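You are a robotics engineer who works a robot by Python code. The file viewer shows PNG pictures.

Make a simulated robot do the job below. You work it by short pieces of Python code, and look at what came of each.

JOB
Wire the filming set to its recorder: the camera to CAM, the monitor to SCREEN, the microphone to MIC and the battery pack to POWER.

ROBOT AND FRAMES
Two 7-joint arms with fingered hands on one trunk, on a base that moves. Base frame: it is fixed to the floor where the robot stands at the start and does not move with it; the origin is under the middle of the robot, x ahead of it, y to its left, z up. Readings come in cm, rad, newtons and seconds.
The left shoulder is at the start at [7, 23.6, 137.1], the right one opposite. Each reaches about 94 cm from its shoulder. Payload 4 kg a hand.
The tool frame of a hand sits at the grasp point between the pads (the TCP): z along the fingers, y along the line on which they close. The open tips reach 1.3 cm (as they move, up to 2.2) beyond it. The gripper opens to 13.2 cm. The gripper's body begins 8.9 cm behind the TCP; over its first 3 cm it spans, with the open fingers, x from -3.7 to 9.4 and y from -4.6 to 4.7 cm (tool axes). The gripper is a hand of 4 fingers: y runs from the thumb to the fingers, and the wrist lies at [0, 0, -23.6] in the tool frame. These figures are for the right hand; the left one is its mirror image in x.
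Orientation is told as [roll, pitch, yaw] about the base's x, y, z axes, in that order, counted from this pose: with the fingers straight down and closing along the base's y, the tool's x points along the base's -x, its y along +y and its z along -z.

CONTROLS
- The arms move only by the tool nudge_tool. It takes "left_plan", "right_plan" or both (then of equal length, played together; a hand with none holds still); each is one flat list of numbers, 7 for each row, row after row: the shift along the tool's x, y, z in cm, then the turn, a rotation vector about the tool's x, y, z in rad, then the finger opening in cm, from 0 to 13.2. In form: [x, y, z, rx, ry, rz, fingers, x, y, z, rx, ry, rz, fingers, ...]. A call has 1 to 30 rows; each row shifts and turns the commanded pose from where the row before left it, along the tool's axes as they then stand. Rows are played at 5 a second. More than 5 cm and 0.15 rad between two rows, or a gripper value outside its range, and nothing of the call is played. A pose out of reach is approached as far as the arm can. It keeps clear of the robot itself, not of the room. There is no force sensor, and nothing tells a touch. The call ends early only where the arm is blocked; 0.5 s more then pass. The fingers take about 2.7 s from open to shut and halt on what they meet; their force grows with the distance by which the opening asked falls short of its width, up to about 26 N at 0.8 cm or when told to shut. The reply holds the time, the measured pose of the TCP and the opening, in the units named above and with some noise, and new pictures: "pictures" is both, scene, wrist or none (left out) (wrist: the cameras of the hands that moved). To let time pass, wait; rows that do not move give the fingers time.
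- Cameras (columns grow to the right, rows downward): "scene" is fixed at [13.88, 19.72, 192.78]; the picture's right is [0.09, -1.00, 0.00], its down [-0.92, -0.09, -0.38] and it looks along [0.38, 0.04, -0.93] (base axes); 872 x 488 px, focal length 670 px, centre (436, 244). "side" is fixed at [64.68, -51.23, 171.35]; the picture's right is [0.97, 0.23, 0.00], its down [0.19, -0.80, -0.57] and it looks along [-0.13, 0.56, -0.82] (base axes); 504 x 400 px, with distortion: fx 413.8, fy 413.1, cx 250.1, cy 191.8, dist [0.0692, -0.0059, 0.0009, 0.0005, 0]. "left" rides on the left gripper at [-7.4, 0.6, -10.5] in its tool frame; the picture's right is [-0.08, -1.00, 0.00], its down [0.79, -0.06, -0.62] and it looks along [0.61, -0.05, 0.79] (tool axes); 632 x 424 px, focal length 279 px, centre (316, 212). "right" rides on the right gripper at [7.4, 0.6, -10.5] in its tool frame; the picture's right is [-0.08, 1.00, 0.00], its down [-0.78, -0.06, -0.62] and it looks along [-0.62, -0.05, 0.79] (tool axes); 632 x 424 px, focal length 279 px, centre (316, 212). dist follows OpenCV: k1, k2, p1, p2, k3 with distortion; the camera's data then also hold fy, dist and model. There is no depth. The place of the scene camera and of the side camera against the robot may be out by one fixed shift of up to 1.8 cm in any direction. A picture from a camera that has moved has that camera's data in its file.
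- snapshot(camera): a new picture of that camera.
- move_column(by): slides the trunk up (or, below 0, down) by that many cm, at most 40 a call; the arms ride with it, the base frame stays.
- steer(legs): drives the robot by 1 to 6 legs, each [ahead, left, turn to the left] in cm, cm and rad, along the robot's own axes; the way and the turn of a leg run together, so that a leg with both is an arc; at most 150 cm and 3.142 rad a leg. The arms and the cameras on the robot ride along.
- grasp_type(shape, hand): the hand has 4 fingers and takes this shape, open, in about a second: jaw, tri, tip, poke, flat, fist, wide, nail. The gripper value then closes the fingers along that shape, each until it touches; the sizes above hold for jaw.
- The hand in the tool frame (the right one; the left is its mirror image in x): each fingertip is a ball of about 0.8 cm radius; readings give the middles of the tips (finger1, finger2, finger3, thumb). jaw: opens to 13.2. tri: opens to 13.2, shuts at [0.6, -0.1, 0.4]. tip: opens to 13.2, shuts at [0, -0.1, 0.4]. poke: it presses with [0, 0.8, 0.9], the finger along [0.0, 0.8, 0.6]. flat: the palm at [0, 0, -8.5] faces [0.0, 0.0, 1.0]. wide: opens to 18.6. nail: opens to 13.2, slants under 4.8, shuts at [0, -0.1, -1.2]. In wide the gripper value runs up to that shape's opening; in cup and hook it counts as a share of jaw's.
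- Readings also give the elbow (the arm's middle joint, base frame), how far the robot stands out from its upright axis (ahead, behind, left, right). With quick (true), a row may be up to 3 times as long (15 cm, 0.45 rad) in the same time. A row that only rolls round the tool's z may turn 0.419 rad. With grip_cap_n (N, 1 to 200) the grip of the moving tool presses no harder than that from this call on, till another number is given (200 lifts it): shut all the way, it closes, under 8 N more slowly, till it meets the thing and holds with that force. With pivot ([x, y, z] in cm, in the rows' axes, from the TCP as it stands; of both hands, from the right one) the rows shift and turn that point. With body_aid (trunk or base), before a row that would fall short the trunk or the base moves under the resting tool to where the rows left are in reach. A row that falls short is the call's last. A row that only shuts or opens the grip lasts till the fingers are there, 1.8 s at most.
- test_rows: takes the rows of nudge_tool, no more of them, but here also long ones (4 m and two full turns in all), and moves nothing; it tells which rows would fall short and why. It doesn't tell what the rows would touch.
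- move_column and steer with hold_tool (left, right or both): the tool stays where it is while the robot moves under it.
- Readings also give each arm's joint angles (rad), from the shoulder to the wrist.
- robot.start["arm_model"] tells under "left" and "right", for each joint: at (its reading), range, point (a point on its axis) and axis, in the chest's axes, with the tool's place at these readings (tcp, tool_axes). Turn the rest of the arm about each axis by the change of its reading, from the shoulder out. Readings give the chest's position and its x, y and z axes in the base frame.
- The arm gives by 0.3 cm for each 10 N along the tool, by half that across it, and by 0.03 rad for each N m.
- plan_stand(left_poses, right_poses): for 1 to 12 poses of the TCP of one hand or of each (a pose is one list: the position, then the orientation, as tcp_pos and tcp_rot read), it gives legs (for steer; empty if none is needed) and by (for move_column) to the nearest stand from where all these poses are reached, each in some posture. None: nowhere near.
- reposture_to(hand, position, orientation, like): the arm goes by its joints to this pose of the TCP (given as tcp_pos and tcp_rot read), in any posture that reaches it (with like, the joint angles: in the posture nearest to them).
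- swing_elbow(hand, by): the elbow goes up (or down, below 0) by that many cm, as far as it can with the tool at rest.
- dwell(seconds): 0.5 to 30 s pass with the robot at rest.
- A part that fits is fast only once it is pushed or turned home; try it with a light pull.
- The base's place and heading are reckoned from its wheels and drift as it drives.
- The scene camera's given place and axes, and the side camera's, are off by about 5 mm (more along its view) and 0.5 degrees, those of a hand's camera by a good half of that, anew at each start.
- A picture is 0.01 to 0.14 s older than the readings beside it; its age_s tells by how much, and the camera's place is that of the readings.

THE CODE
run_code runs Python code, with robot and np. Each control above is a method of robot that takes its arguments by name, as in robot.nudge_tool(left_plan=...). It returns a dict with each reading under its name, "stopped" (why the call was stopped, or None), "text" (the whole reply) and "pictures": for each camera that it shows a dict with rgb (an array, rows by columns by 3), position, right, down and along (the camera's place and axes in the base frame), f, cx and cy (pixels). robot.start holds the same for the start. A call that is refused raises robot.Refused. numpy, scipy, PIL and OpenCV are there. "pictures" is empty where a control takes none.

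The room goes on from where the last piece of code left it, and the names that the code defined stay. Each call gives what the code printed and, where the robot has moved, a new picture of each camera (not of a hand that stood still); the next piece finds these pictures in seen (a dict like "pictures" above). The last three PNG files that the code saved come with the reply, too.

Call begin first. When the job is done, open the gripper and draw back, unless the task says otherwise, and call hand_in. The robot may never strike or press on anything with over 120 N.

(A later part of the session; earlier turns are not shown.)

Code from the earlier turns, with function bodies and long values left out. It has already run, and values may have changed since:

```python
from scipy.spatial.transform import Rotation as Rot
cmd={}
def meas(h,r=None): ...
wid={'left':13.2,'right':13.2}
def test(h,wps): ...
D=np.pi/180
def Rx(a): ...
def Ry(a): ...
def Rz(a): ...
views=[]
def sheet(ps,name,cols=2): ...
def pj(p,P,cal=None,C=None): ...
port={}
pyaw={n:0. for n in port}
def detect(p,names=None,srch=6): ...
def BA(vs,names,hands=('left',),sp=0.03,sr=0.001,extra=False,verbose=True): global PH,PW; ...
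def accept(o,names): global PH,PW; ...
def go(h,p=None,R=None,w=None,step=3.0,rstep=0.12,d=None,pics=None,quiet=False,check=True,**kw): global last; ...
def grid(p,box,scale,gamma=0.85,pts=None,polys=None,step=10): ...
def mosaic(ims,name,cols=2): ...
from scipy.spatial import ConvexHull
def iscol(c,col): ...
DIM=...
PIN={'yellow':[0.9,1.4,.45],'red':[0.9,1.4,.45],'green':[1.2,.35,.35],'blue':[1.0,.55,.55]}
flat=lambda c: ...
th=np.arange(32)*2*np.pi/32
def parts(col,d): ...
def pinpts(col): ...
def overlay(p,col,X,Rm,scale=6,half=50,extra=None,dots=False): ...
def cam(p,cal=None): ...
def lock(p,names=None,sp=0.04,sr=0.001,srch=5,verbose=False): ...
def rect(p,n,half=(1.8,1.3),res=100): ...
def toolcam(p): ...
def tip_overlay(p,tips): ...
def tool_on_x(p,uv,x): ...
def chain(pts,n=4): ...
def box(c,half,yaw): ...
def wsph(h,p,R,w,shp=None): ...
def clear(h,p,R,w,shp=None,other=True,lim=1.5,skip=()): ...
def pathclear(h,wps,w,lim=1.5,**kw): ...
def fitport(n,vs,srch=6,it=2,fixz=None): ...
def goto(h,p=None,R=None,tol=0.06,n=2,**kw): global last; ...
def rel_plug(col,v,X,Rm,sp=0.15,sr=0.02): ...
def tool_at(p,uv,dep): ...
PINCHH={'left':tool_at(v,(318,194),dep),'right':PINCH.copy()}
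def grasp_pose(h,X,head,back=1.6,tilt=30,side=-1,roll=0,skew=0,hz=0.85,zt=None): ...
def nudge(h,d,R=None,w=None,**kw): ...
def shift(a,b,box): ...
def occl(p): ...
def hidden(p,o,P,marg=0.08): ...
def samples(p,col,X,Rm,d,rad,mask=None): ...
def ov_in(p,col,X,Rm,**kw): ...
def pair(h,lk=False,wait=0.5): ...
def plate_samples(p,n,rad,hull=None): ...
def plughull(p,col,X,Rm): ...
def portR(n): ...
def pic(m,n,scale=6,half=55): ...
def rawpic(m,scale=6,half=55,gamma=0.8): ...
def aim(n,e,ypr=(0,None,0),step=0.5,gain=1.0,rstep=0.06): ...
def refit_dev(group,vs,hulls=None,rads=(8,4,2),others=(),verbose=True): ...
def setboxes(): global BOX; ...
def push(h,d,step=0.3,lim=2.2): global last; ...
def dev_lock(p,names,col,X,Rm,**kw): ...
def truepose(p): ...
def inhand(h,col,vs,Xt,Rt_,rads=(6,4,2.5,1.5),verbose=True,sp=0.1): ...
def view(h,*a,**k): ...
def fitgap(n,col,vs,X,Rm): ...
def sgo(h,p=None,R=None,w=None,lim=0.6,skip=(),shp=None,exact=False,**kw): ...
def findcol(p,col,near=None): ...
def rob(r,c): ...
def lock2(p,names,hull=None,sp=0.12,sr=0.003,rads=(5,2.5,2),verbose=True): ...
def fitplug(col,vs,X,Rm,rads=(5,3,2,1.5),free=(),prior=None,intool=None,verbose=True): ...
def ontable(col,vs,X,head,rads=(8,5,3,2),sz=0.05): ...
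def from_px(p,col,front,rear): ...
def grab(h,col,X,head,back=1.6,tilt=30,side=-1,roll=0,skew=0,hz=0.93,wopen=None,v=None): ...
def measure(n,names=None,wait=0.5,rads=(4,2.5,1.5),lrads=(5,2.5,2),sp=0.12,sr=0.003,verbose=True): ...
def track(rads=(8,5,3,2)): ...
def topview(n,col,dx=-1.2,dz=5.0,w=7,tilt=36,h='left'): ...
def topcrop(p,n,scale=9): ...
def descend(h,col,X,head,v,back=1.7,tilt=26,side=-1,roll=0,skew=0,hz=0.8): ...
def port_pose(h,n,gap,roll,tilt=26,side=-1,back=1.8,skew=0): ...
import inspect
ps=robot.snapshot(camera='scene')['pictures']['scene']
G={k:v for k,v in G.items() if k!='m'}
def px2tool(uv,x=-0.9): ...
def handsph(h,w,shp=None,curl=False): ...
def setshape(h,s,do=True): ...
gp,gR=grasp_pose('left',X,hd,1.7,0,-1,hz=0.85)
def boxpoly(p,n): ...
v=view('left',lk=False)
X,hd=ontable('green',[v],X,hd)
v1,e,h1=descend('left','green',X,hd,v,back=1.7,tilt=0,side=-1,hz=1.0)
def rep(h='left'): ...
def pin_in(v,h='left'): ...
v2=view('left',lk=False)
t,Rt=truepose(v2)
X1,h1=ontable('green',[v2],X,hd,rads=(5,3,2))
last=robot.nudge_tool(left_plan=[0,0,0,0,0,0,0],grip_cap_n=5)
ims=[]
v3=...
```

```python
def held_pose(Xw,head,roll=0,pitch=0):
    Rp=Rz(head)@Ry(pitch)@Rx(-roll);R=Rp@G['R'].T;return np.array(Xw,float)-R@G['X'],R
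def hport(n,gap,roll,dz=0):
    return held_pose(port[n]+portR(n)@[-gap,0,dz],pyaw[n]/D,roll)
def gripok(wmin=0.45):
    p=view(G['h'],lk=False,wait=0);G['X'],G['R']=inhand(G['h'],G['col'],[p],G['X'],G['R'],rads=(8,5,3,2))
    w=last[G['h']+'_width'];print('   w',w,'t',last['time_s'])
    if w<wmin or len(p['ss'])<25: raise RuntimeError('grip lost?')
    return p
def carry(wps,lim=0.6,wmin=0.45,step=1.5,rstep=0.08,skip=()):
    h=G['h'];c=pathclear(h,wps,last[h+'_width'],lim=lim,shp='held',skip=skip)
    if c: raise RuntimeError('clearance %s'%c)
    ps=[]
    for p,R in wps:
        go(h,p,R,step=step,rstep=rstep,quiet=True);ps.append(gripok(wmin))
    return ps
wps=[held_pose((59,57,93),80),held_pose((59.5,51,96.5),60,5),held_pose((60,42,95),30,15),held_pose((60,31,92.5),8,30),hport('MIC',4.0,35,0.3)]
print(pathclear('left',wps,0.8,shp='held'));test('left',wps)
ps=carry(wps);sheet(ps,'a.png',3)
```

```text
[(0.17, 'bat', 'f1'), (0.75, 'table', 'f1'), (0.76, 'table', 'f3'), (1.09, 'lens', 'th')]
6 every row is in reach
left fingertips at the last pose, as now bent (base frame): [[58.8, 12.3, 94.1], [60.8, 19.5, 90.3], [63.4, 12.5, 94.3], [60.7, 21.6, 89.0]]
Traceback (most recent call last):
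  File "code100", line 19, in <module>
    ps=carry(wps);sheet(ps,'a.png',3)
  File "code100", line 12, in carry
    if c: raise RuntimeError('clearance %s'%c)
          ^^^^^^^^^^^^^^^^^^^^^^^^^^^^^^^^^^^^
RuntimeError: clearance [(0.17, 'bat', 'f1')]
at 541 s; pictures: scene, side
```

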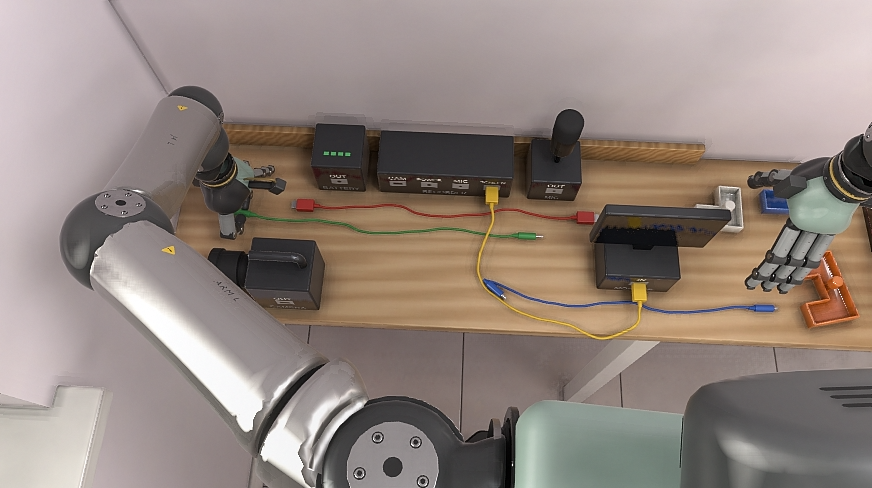

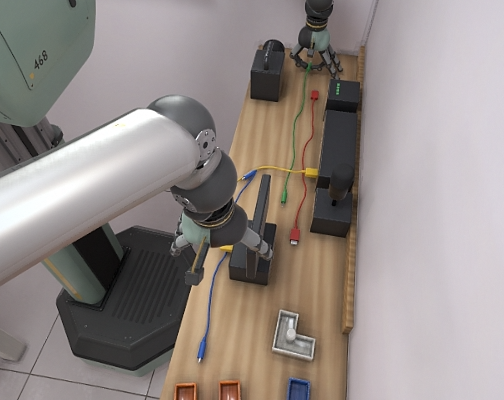

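```python
wps=[held_pose((59,56.5,95),83,5),held_pose((59.5,51,97),60,10),held_pose((60,42,95),30,18),held_pose((60,31,92.5),8,30),hport('MIC',4.0,35,0.3)]
print(pathclear('left',wps,0.8,shp='held'))
ps=carry(wps);sheet(ps,'a.png',3)
```

```text
[(0.75, 'table', 'f1'), (0.76, 'table', 'f3'), (1.09, 'lens', 'th')]
tip [59.05 57.46 95.09] ypr [83.19  0.04 -5.  ] pinch in plug [-1.63 -0.19 -0.02] n [93]
   w 0.73 t 543.0
tip [60.02 52.13 97.09] ypr [ 59.99   0.2  -10.12] pinch in plug [-1.63 -0.19 -0.02] n [94]
   w 0.75 t 545.6
tip [60.8  42.33 95.08] ypr [ 29.06   3.74 -18.34] pinch in plug [-1.48 -0.18 -0.21] n [95]
   w 0.75 t 547.5
tip [61.06 31.05 92.63] ypr [  7.54   1.35 -29.91] pinch in plug [-1.6  -0.18 -0.02] n [91]
   w 0.66 t 550.8
tip [63.45 20.53 89.52] ypr [  5.2   -7.11 -35.09] pinch in plug [-1.58 -0.13  0.05] n [82]
   w 0.62 t 552.9
at 553 s; pictures: scene, left, side, a.png
```

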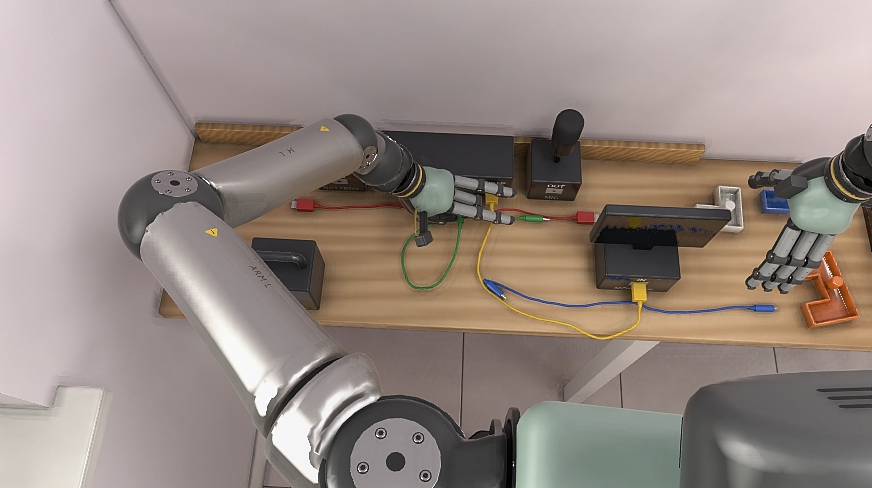

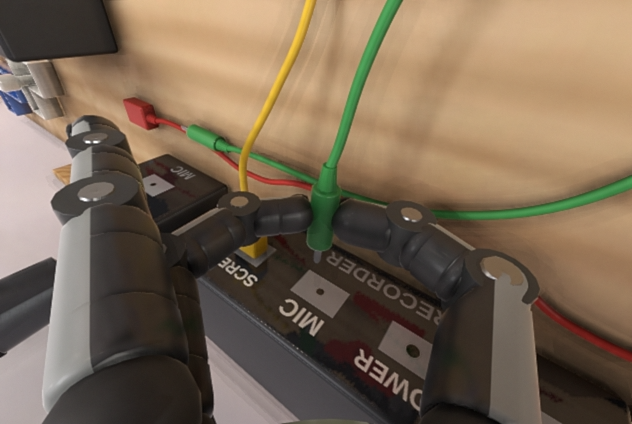

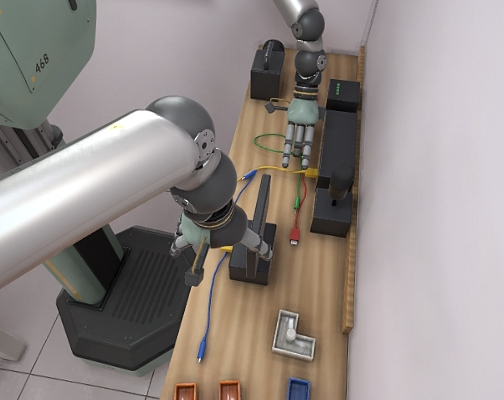

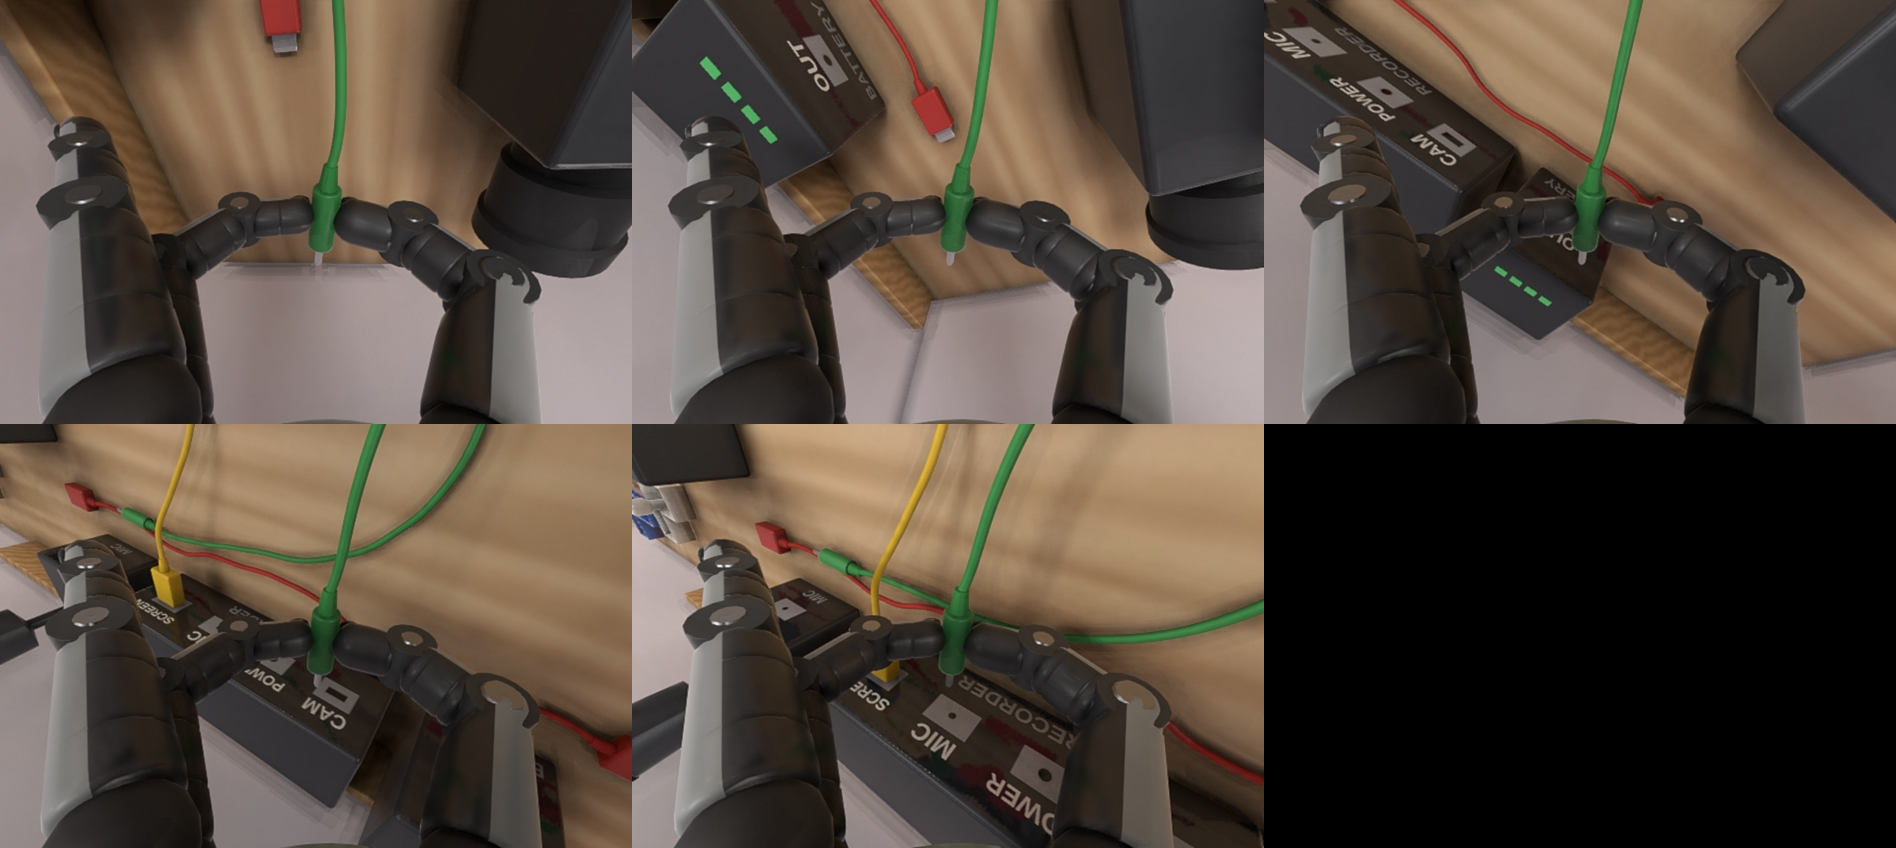

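```python
G['names']=['MIC','POW']
m=measure('MIC');rep()
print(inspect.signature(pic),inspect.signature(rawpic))
mosaic([pic(m,'MIC'),rawpic(m)],'a.png')
```

```text
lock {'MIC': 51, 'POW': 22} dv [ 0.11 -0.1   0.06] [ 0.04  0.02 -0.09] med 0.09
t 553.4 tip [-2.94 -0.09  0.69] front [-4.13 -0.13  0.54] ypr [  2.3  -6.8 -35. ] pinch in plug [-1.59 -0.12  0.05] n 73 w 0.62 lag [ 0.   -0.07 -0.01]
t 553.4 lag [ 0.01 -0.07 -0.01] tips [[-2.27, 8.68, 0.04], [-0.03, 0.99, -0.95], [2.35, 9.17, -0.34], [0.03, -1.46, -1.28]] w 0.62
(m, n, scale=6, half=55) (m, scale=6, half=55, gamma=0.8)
at 553 s; pictures: scene, side, a.png
```

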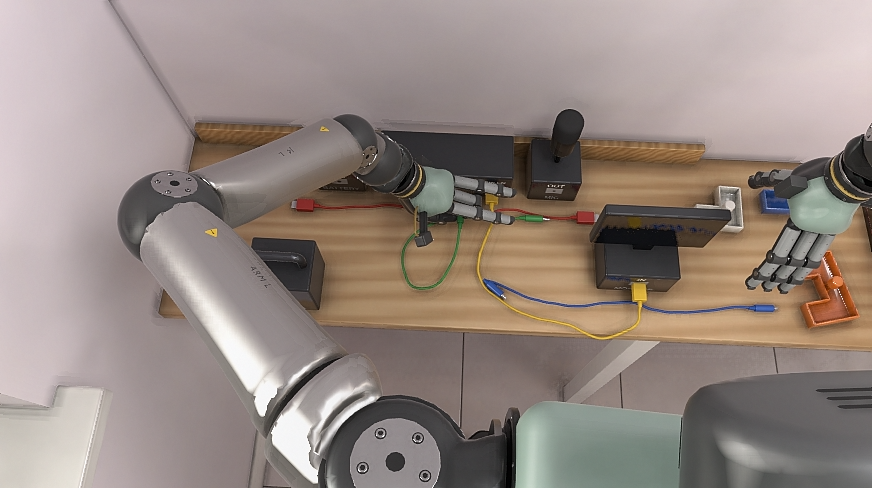

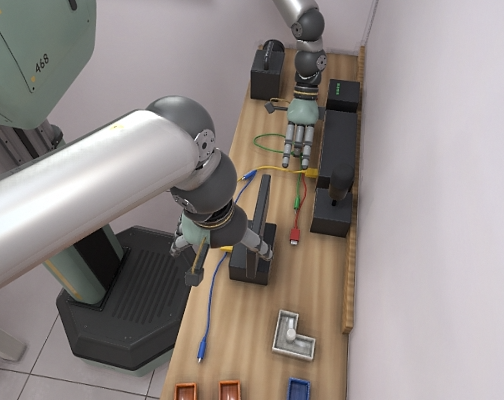

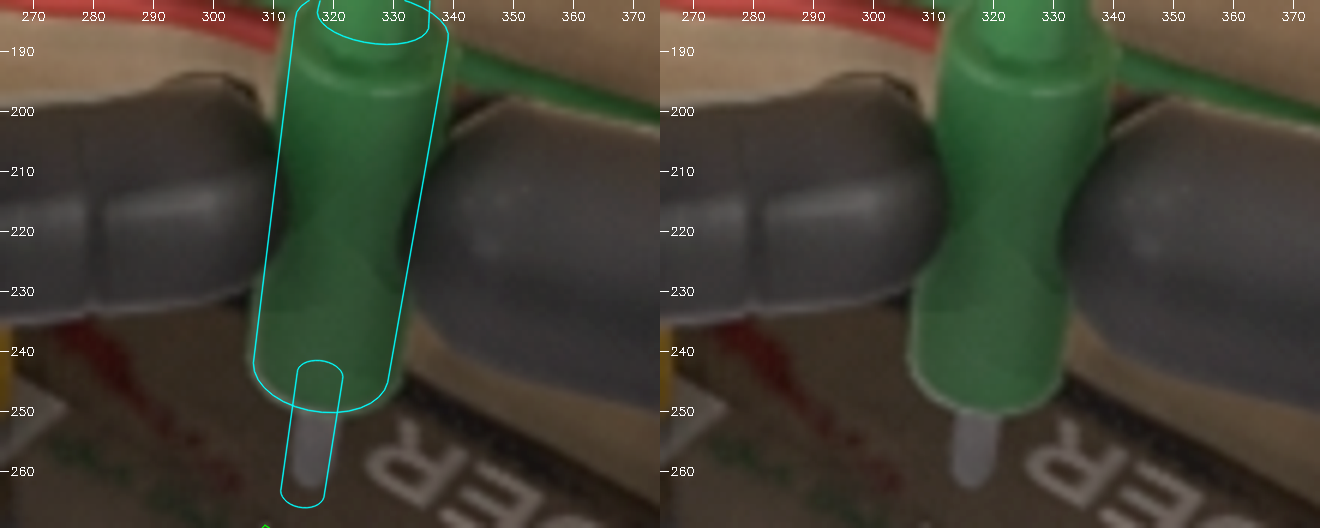

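```python
p=m['p']
mosaic([grid(p,(280,150,370,280),8,gamma=0.6,pts=[(s[5],(255,0,255)) for s in p['ss']]),grid(views[-7],(280,150,370,280),8,gamma=0.6,pts=[(s[5],(255,0,255)) for s in views[-7]['ss']])],'a.png')
```

```text
at 553 s; pictures: a.png
```

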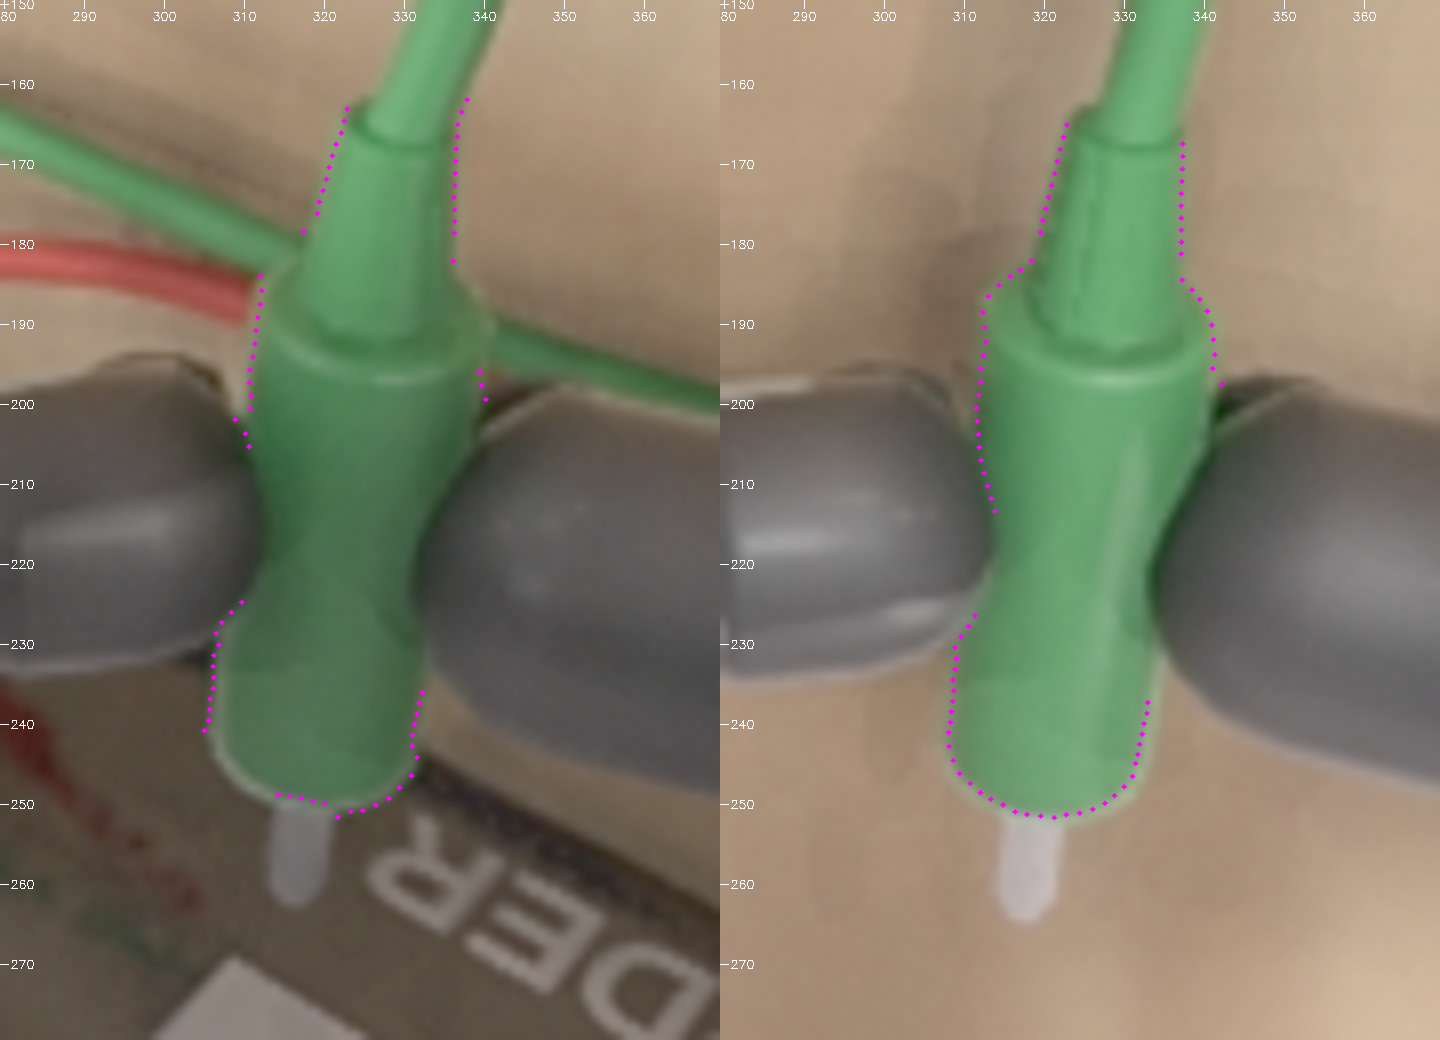

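```python
def pinpts(col):
    l,w,t=PIN[col]
    if flat(col): return np.array([[x,y,z] for x in(0,l) for y in(-w/2,w/2) for z in(-t/2,t/2)])
    r=w/2;n=r if col=='green' else 0.06
    return np.vstack([np.c_[np.full(32,x),q*np.cos(th),q*np.sin(th)] for x,q in[(0,r)]+[(l-n+n*np.sin(a),r-n+n*np.cos(a)) for a in np.linspace(0,1.5,6)]])
def overlay(p,col,X,Rm,scale=6,half=50,extra=None,dots=False):
    pol=[];o,Rc=cam(p)
    for P,b in parts(col,DIM[col])+[(pinpts(col),0)]:
        Wp=X+P@Rm.T
        if b: Wp=(Wp[:,None,:]+b*(np.cos(th[::2])[:,None]*Rc[:,0]+np.sin(th[::2])[:,None]*Rc[:,1])[None]).reshape(-1,3)
        uv=pj(p,Wp);pol.append((uv[ConvexHull(uv).vertices],(0,255,255)))
    c=pj(p,X-Rm[:,0]*1.0)[0]
    pts=[(s[5],(255,0,255)) for s in p.get('ss',[])] if dots else []
    return grid(p,(c[0]-half,c[1]-half*1.1,c[0]+half,c[1]+half*1.1),scale,gamma=0.65,polys=pol+(extra or []),pts=pts)
_inhand0=inhand
def inhand(h,col,vs,Xt,Rt_,rads=(6,4,2.5,1.5),verbose=True,sp=0.1):
    if G.get('ref') is None: return _inhand0(h,col,vs,Xt,Rt_,rads,verbose)
    for p in vs: p['hold']=truepose(p) if p['hand']==h else p['st'][h][0]
    X0,R0_=G['ref'];c0=X0-R0_[:,0]*1.5;sa,st=G.get('sig',(0.3,0.02))
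    def prior(X,Rm):
        a=R0_.T@Rm[:,0];return np.r_[(X-Rm[:,0]*1.5-c0)/st*[0.5,0.3,1],a[1]/(3*sa*D),a[2]/(sa*D)]
    X,Rm,_=fitplug(col,vs,Xt,Rt_,rads=rads,prior=prior,intool=h,verbose=False)
    if verbose:
        t,R=vs[0]['hold'];print('tip',t+R@(X+Rm[:,0]*PIN[col][0]),'ypr',Rot.from_matrix(R@Rm).as_euler('ZYX')/D,'d',R0_.T@(X-Rm[:,0]*1.5-c0),'n',[len(p['ss']) for p in vs])
    return X,Rm
vr=views[-7];G['ref']=None
Xr,Rr=_inhand0('left','green',[vr],G['X'],G['R']);print(Xr,Rr[:,0])
i0=ov_in(vr,'green',Xr,Rr,scale=7,half=55)
G['ref']=(Xr,Rr);G['X'],G['R']=inhand('left','green',[p],Xr,Rr);print(G['X'],G['R'][:,0])
mosaic([i0,ov_in(p,'green',G['X'],G['R'],scale=7,half=55)],'a.png')
```

```text
tip [58.35 60.42 87.48] ypr [86.68  0.7   0.01] pinch in plug [-1.68 -0.19  0.04] n [88]
[ 1.82 -0.23 -0.7 ] [1.   0.   0.01]
tip [63.63 20.3  89.3 ] ypr [  1.83  -1.12 -34.91] d [-0.04 -0.08  0.03] n [73]
[ 1.78 -0.12 -0.74] [1.   0.02 0.  ]
at 553 s; pictures: a.png
```

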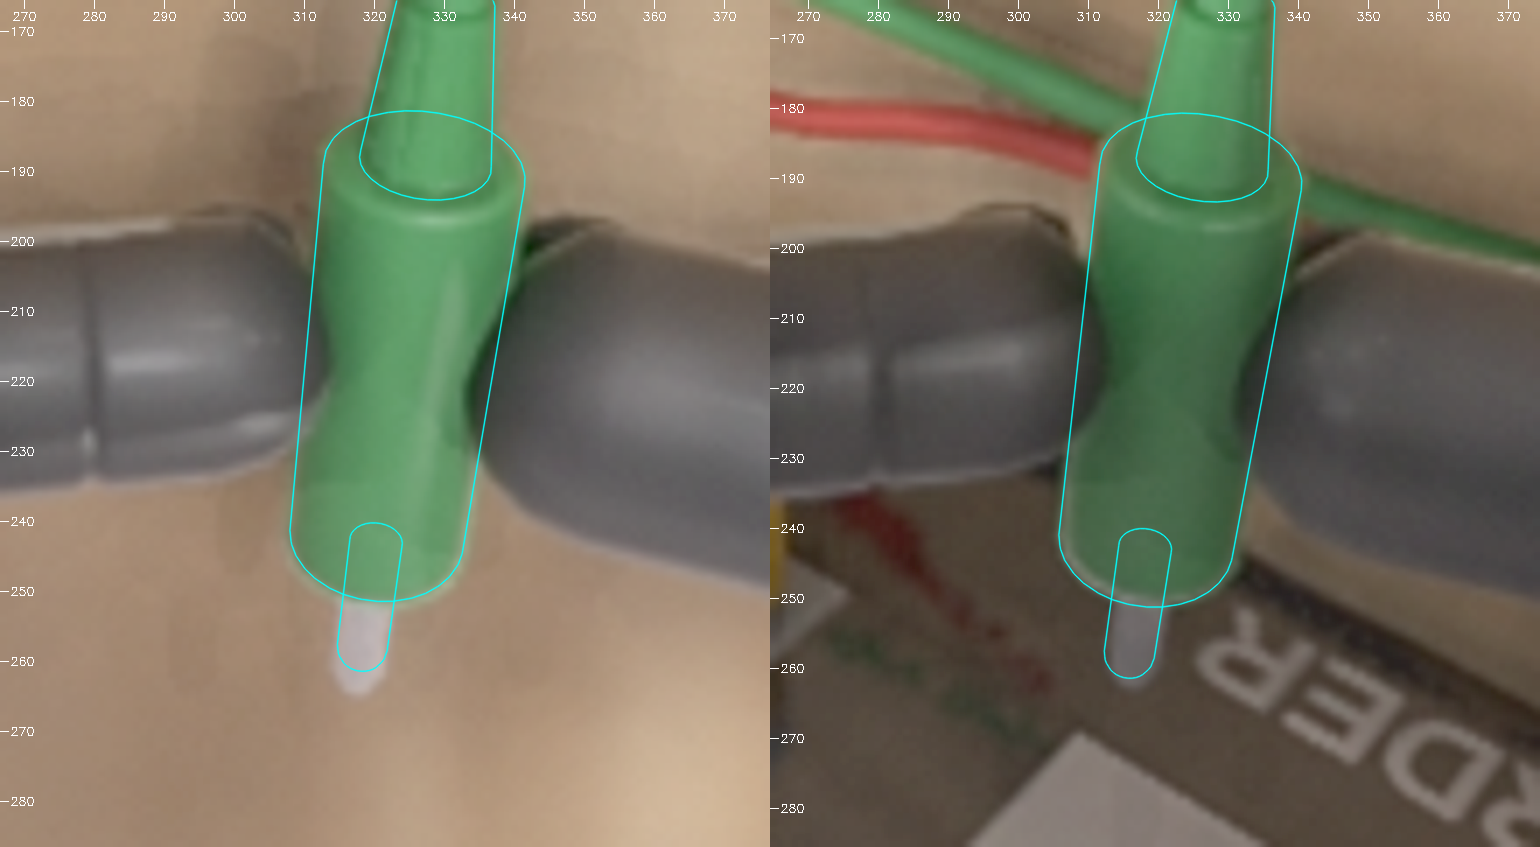

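```python
PIN['green'][0]=1.4
m=measure('MIC',wait=0)
aim('MIC',(-1.2,0,0),ypr=(0,0,0));m=measure('MIC')
aim('MIC',(-0.45,0,0),ypr=(0,0,0));m=measure('MIC');rep()
mosaic([pic(m,'MIC'),rawpic(m)],'a.png')
```

```text
lock {'MIC': 51, 'POW': 22} dv [ 0.11 -0.1   0.06] [ 0.04  0.02 -0.08] med 0.08
t 553.4 tip [-2.68 -0.22  0.46] front [-4.08 -0.2   0.43] ypr [ -0.8  -1.2 -34.9] pinch in plug [-1.63 -0.12  0.  ] n 75 w 0.62 lag [ 0.   -0.07 -0.01]
  lock {'MIC': 46, 'POW': 10} dv [-0.09  0.04  0.15] [ 0.04  0.05 -0.07] med 0.10
t 555.1 tip [-1.1   0.07 -0.05] front [-2.5   0.07 -0.05] ypr [ -0.1   0.2 -35.1] pinch in plug [-1.65 -0.15  0.03] n 77 w 0.63 lag [0.16 0.01 0.09]
  lock {'MIC': 45, 'POW': 3} dv [-0.1  -0.03  0.04] [ 0.03  0.04 -0.07] med 0.05
t 556.4 tip [-0.53  0.04  0.1 ] front [-1.93  0.03  0.11] ypr [  0.5   0.3 -35. ] pinch in plug [-1.63 -0.15  0.01] n 86 w 0.63 lag [ 0.04 -0.06  0.06]
t 556.4 lag [ 0.04 -0.06  0.06] tips [[-2.27, 8.68, 0.04], [-0.01, 1.01, -1.14], [2.35, 9.17, -0.34], [0.03, -1.46, -1.28]] w 0.63
at 556 s; pictures: scene, left, side, a.png
```

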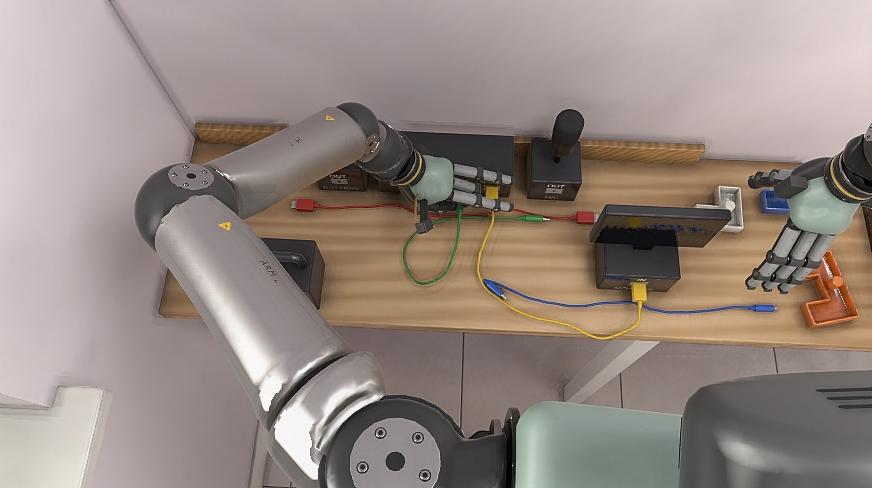

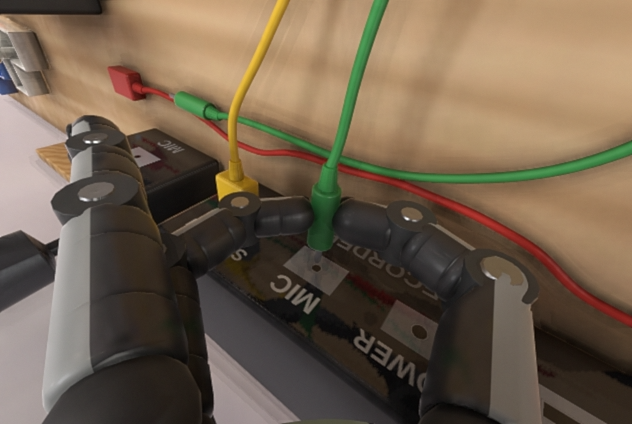

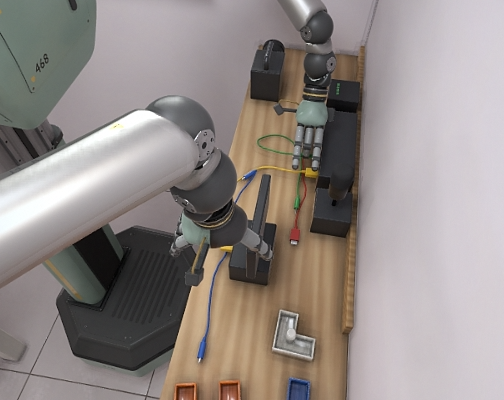

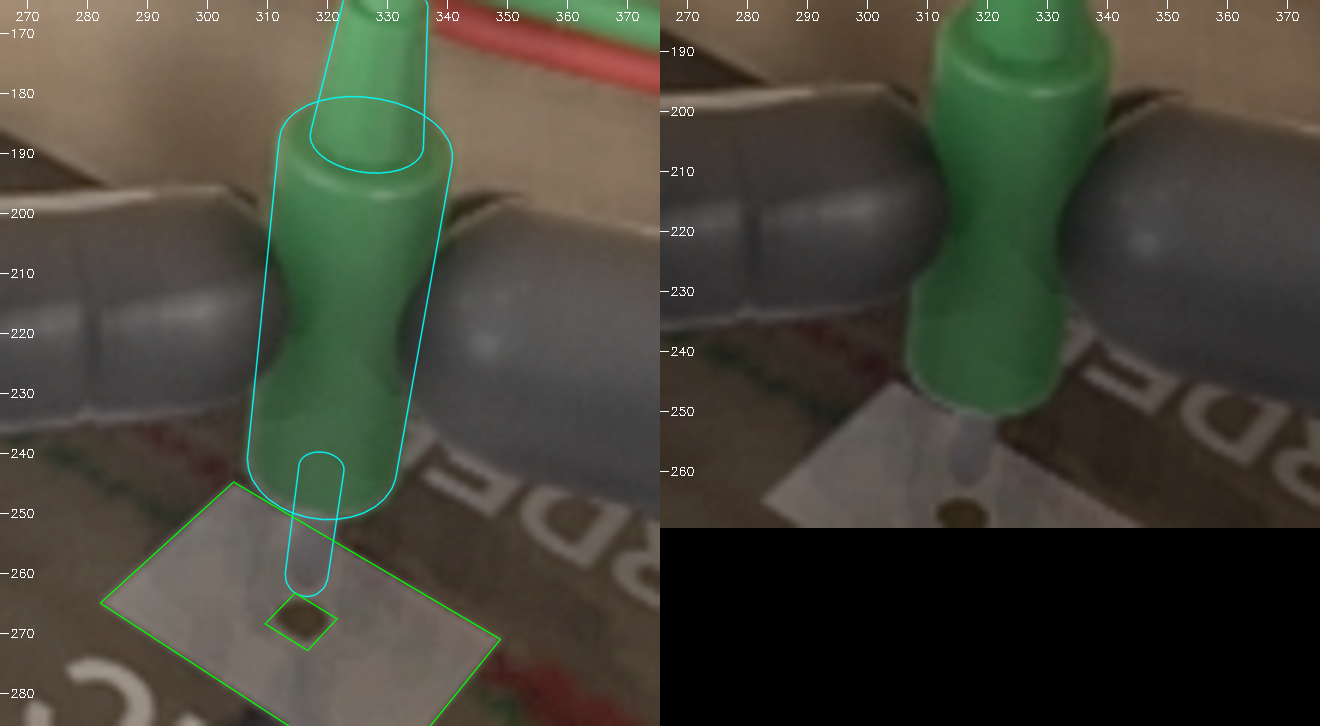

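```python
def feed(n,steps,fix=True,stoplag=0.9,names=None):
    h=G['h'];ims=[]
    for s in steps:
        m=G['m'];c=-0.7*m['e']*[0,1,1] if fix and m['e'][0]<-0.05 else np.zeros(3)
        push(h,portR(n)@(np.array([s,0,0])+c));m=measure(n,verbose=False)
        print('t %.1f tip'%m['time'],m['e'],'front',m['front'],'ypr',np.round(m['ypr'][:2],1),'inhand',G['X'],'w',last[h+'_width'],'lag',m['lag'],'dv',m['p'].get('dv',np.zeros(3))[:3])
        ims.append(rawpic(m,scale=5,half=60))
        if m['lag'][0]<-stoplag: break
    return ims
G['sig']=(0.6,0.05)
ims=feed('MIC',[0.3,0.3,0.3,0.3]);mosaic(ims,'a.png')
```

```text
t 557.7 tip [-0.29  0.02  0.04] front [-1.69  0.02  0.05] ypr [0.2 0.5] inhand [ 1.71 -0.16 -0.78] w 0.63 lag [ 0.05 -0.23 -0.  ] dv [-0.13 -0.03  0.04]
t 558.8 tip [-0.05 -0.05 -0.01] front [-1.45 -0.06  0.02] ypr [0.2 1.1] inhand [ 1.7  -0.18 -0.75] w 0.63 lag [-0.04 -0.13  0.14] dv [-0.13 -0.03  0.05]
t 559.8 tip [0.21 0.04 0.03] front [-1.19  0.01  0.05] ypr [1.1 0.7] inhand [ 1.65 -0.19 -0.82] w 0.63 lag [-0.03 -0.12  0.05] dv [-0.17 -0.    0.05]
t 560.9 tip [ 0.31  0.03 -0.01] front [-1.09  0.04 -0.02] ypr [-0.4 -0.4] inhand [ 1.56 -0.19 -0.85] w 0.56 lag [-0.15 -0.22 -0.09] dv [-0.07 -0.03  0.09]
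at 561 s; pictures: scene, left, side, a.png
```

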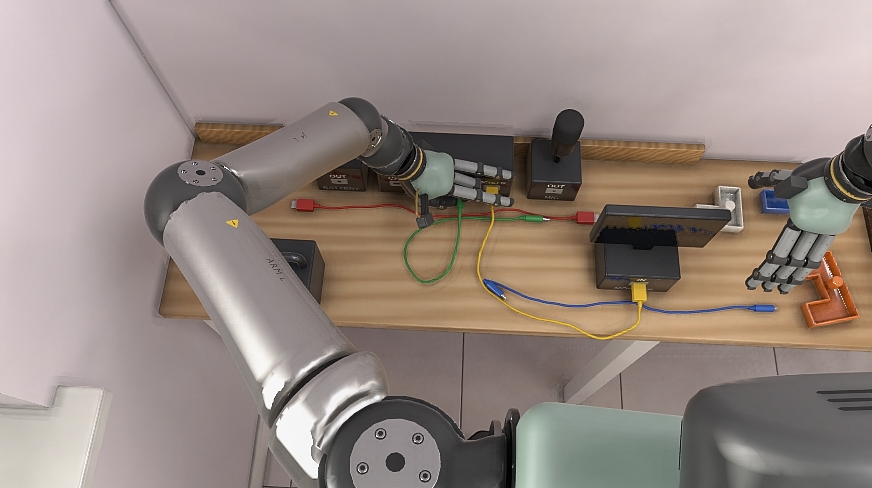

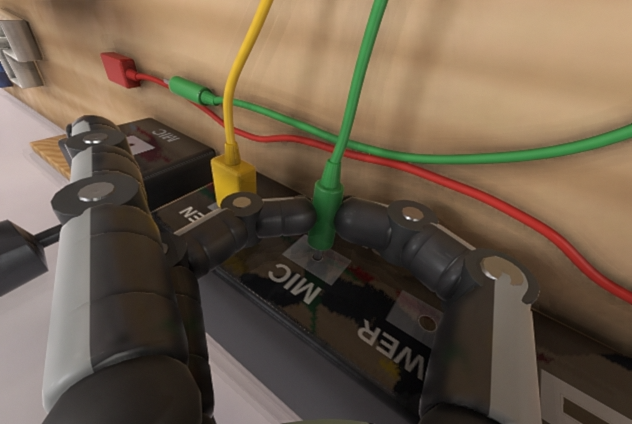

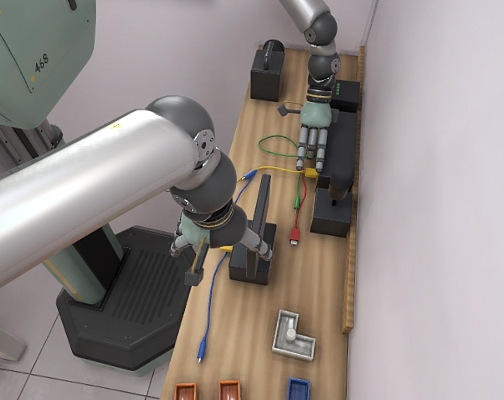

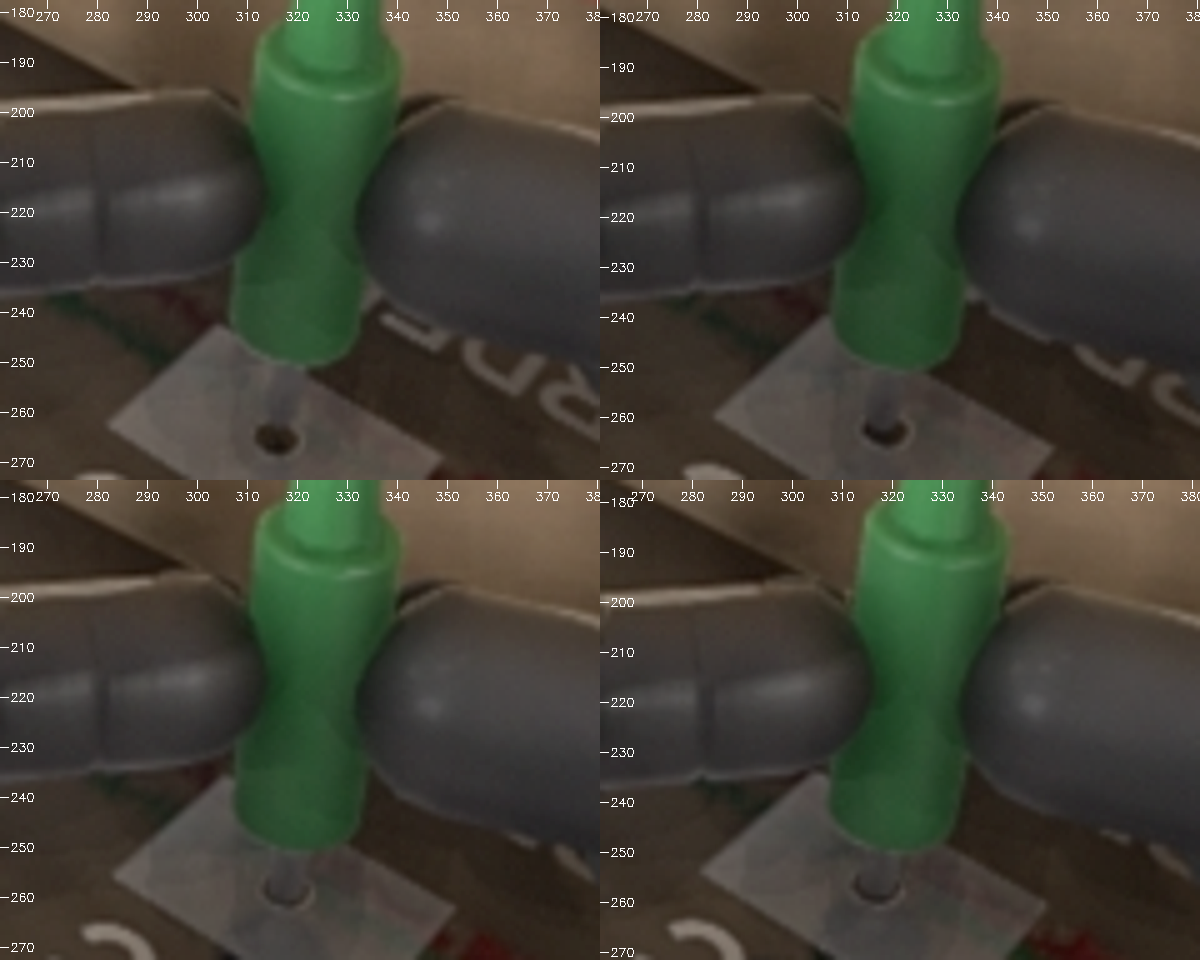

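```python
def cap(h,n):
    global last
    last=robot.nudge_tool(**{h+'_plan':[0,0,0,0,0,0,wid[h]]},grip_cap_n=n)
cap('left',10);G['sig']=(1.5,0.15)
ims=feed('MIC',[0.0,0.2,0.2]);mosaic(ims,'a.png',3);rep()
```

```text
t 562.5 tip [0.24 0.06 0.03] front [-1.16  0.07  0.05] ypr [-0.6  0.6] inhand [ 1.49 -0.17 -0.93] w 0.56 lag [-0.14 -0.22 -0.1 ] dv [-0.07 -0.04  0.09]
t 563.7 tip [0.38 0.08 0.08] front [-1.02  0.07  0.08] ypr [0.5 0.2] inhand [ 1.5  -0.19 -0.95] w 0.56 lag [-0.06 -0.1   0.02] dv [-0.08  0.02  0.01]
t 564.7 tip [0.51 0.08 0.08] front [-0.89  0.09  0.09] ypr [-0.1  0.3] inhand [ 1.47 -0.17 -0.96] w 0.56 lag [-0.16 -0.1  -0.04] dv [-0.08  0.01  0.05]
t 564.7 lag [-0.15 -0.11 -0.04] tips [[-2.31, 8.93, -0.11], [0.02, 0.92, -1.17], [2.32, 8.92, -0.14], [-0.03, -1.44, -1.19]] w 0.56
at 565 s; pictures: scene, left, side, a.png
```

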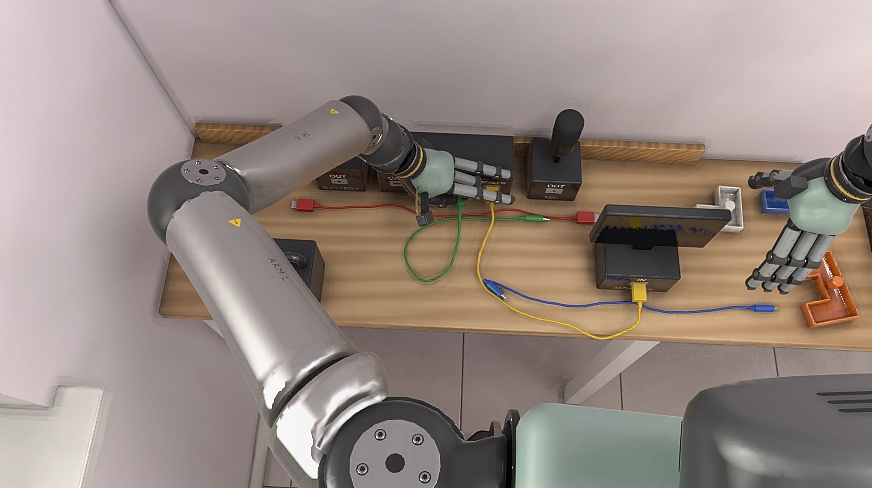

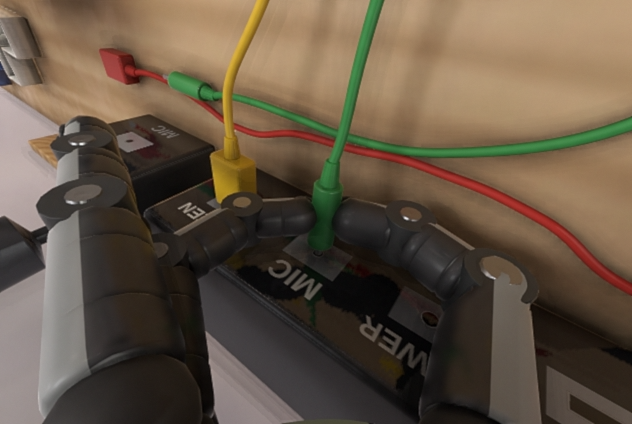

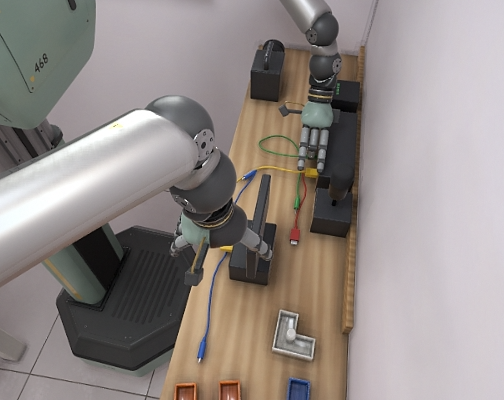

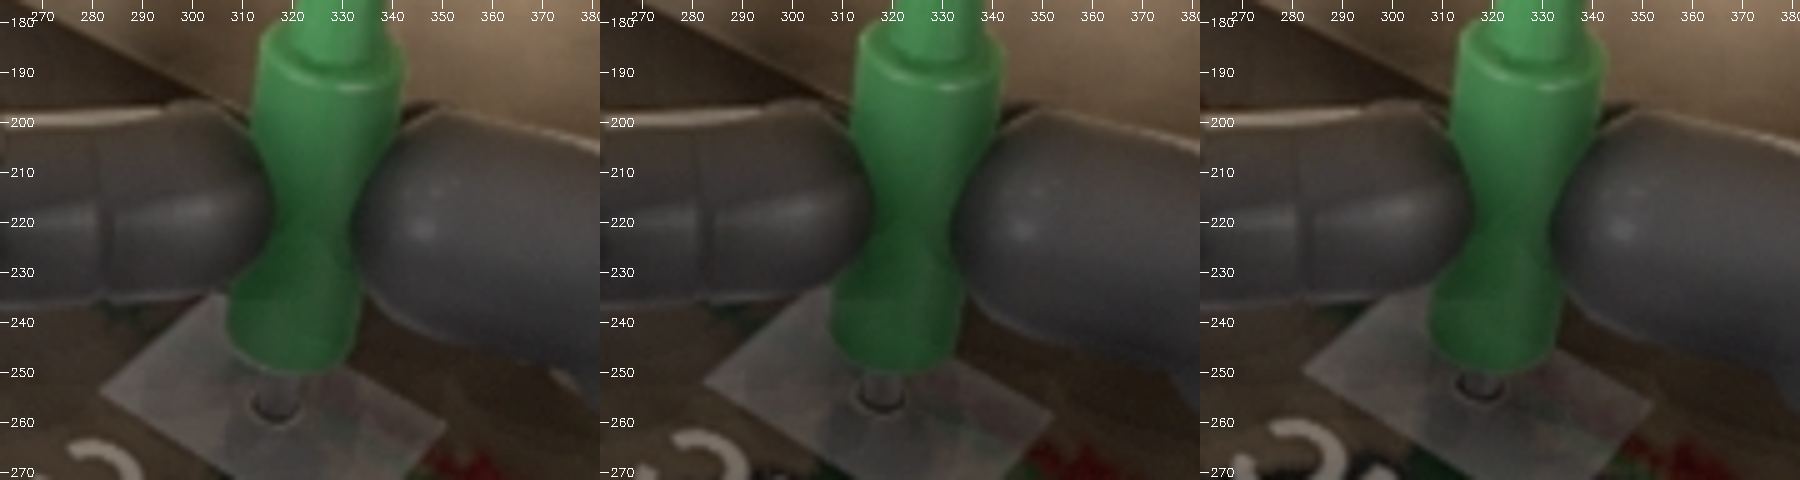

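```python
push('left',-0.08*cmd['left'][1][:,2])
ims=feed('MIC',[0.25,0.25,0.25,0.2]);mosaic(ims,'a.png',2);rep()
```

```text
t 566.2 tip [0.67 0.06 0.08] front [-0.73  0.05  0.09] ypr [0.6 0.4] inhand [ 1.47 -0.17 -0.89] w 0.52 lag [-0.37 -0.04  0.01] dv [-0.01  0.07  0.07]
t 567.2 tip [0.77 0.05 0.06] front [-0.63  0.05  0.07] ypr [-0.1  0.7] inhand [ 1.42 -0.15 -0.86] w 0.52 lag [-0.4  -0.02  0.15] dv [ 0.04 -0.07  0.08]
t 568.2 tip [0.83 0.01 0.07] front [-0.57  0.01  0.07] ypr [-0.3  0.2] inhand [ 1.26 -0.13 -0.81] w 0.55 lag [-0.48 -0.05  0.04] dv [ 0.02 -0.03 -0.06]
t 569.2 tip [0.82 0.01 0.08] front [-0.58  0.02  0.09] ypr [-0.4  0.2] inhand [ 1.12 -0.13 -0.81] w 0.58 lag [-0.4  -0.08  0.16] dv [ 0.12 -0.05  0.  ]
t 569.2 lag [-0.4  -0.1   0.16] tips [[-2.31, 8.93, -0.11], [0.0, 0.88, -1.08], [2.32, 8.92, -0.14], [0.01, -1.44, -1.37]] w 0.58
at 569 s; pictures: scene, left, side, a.png
```

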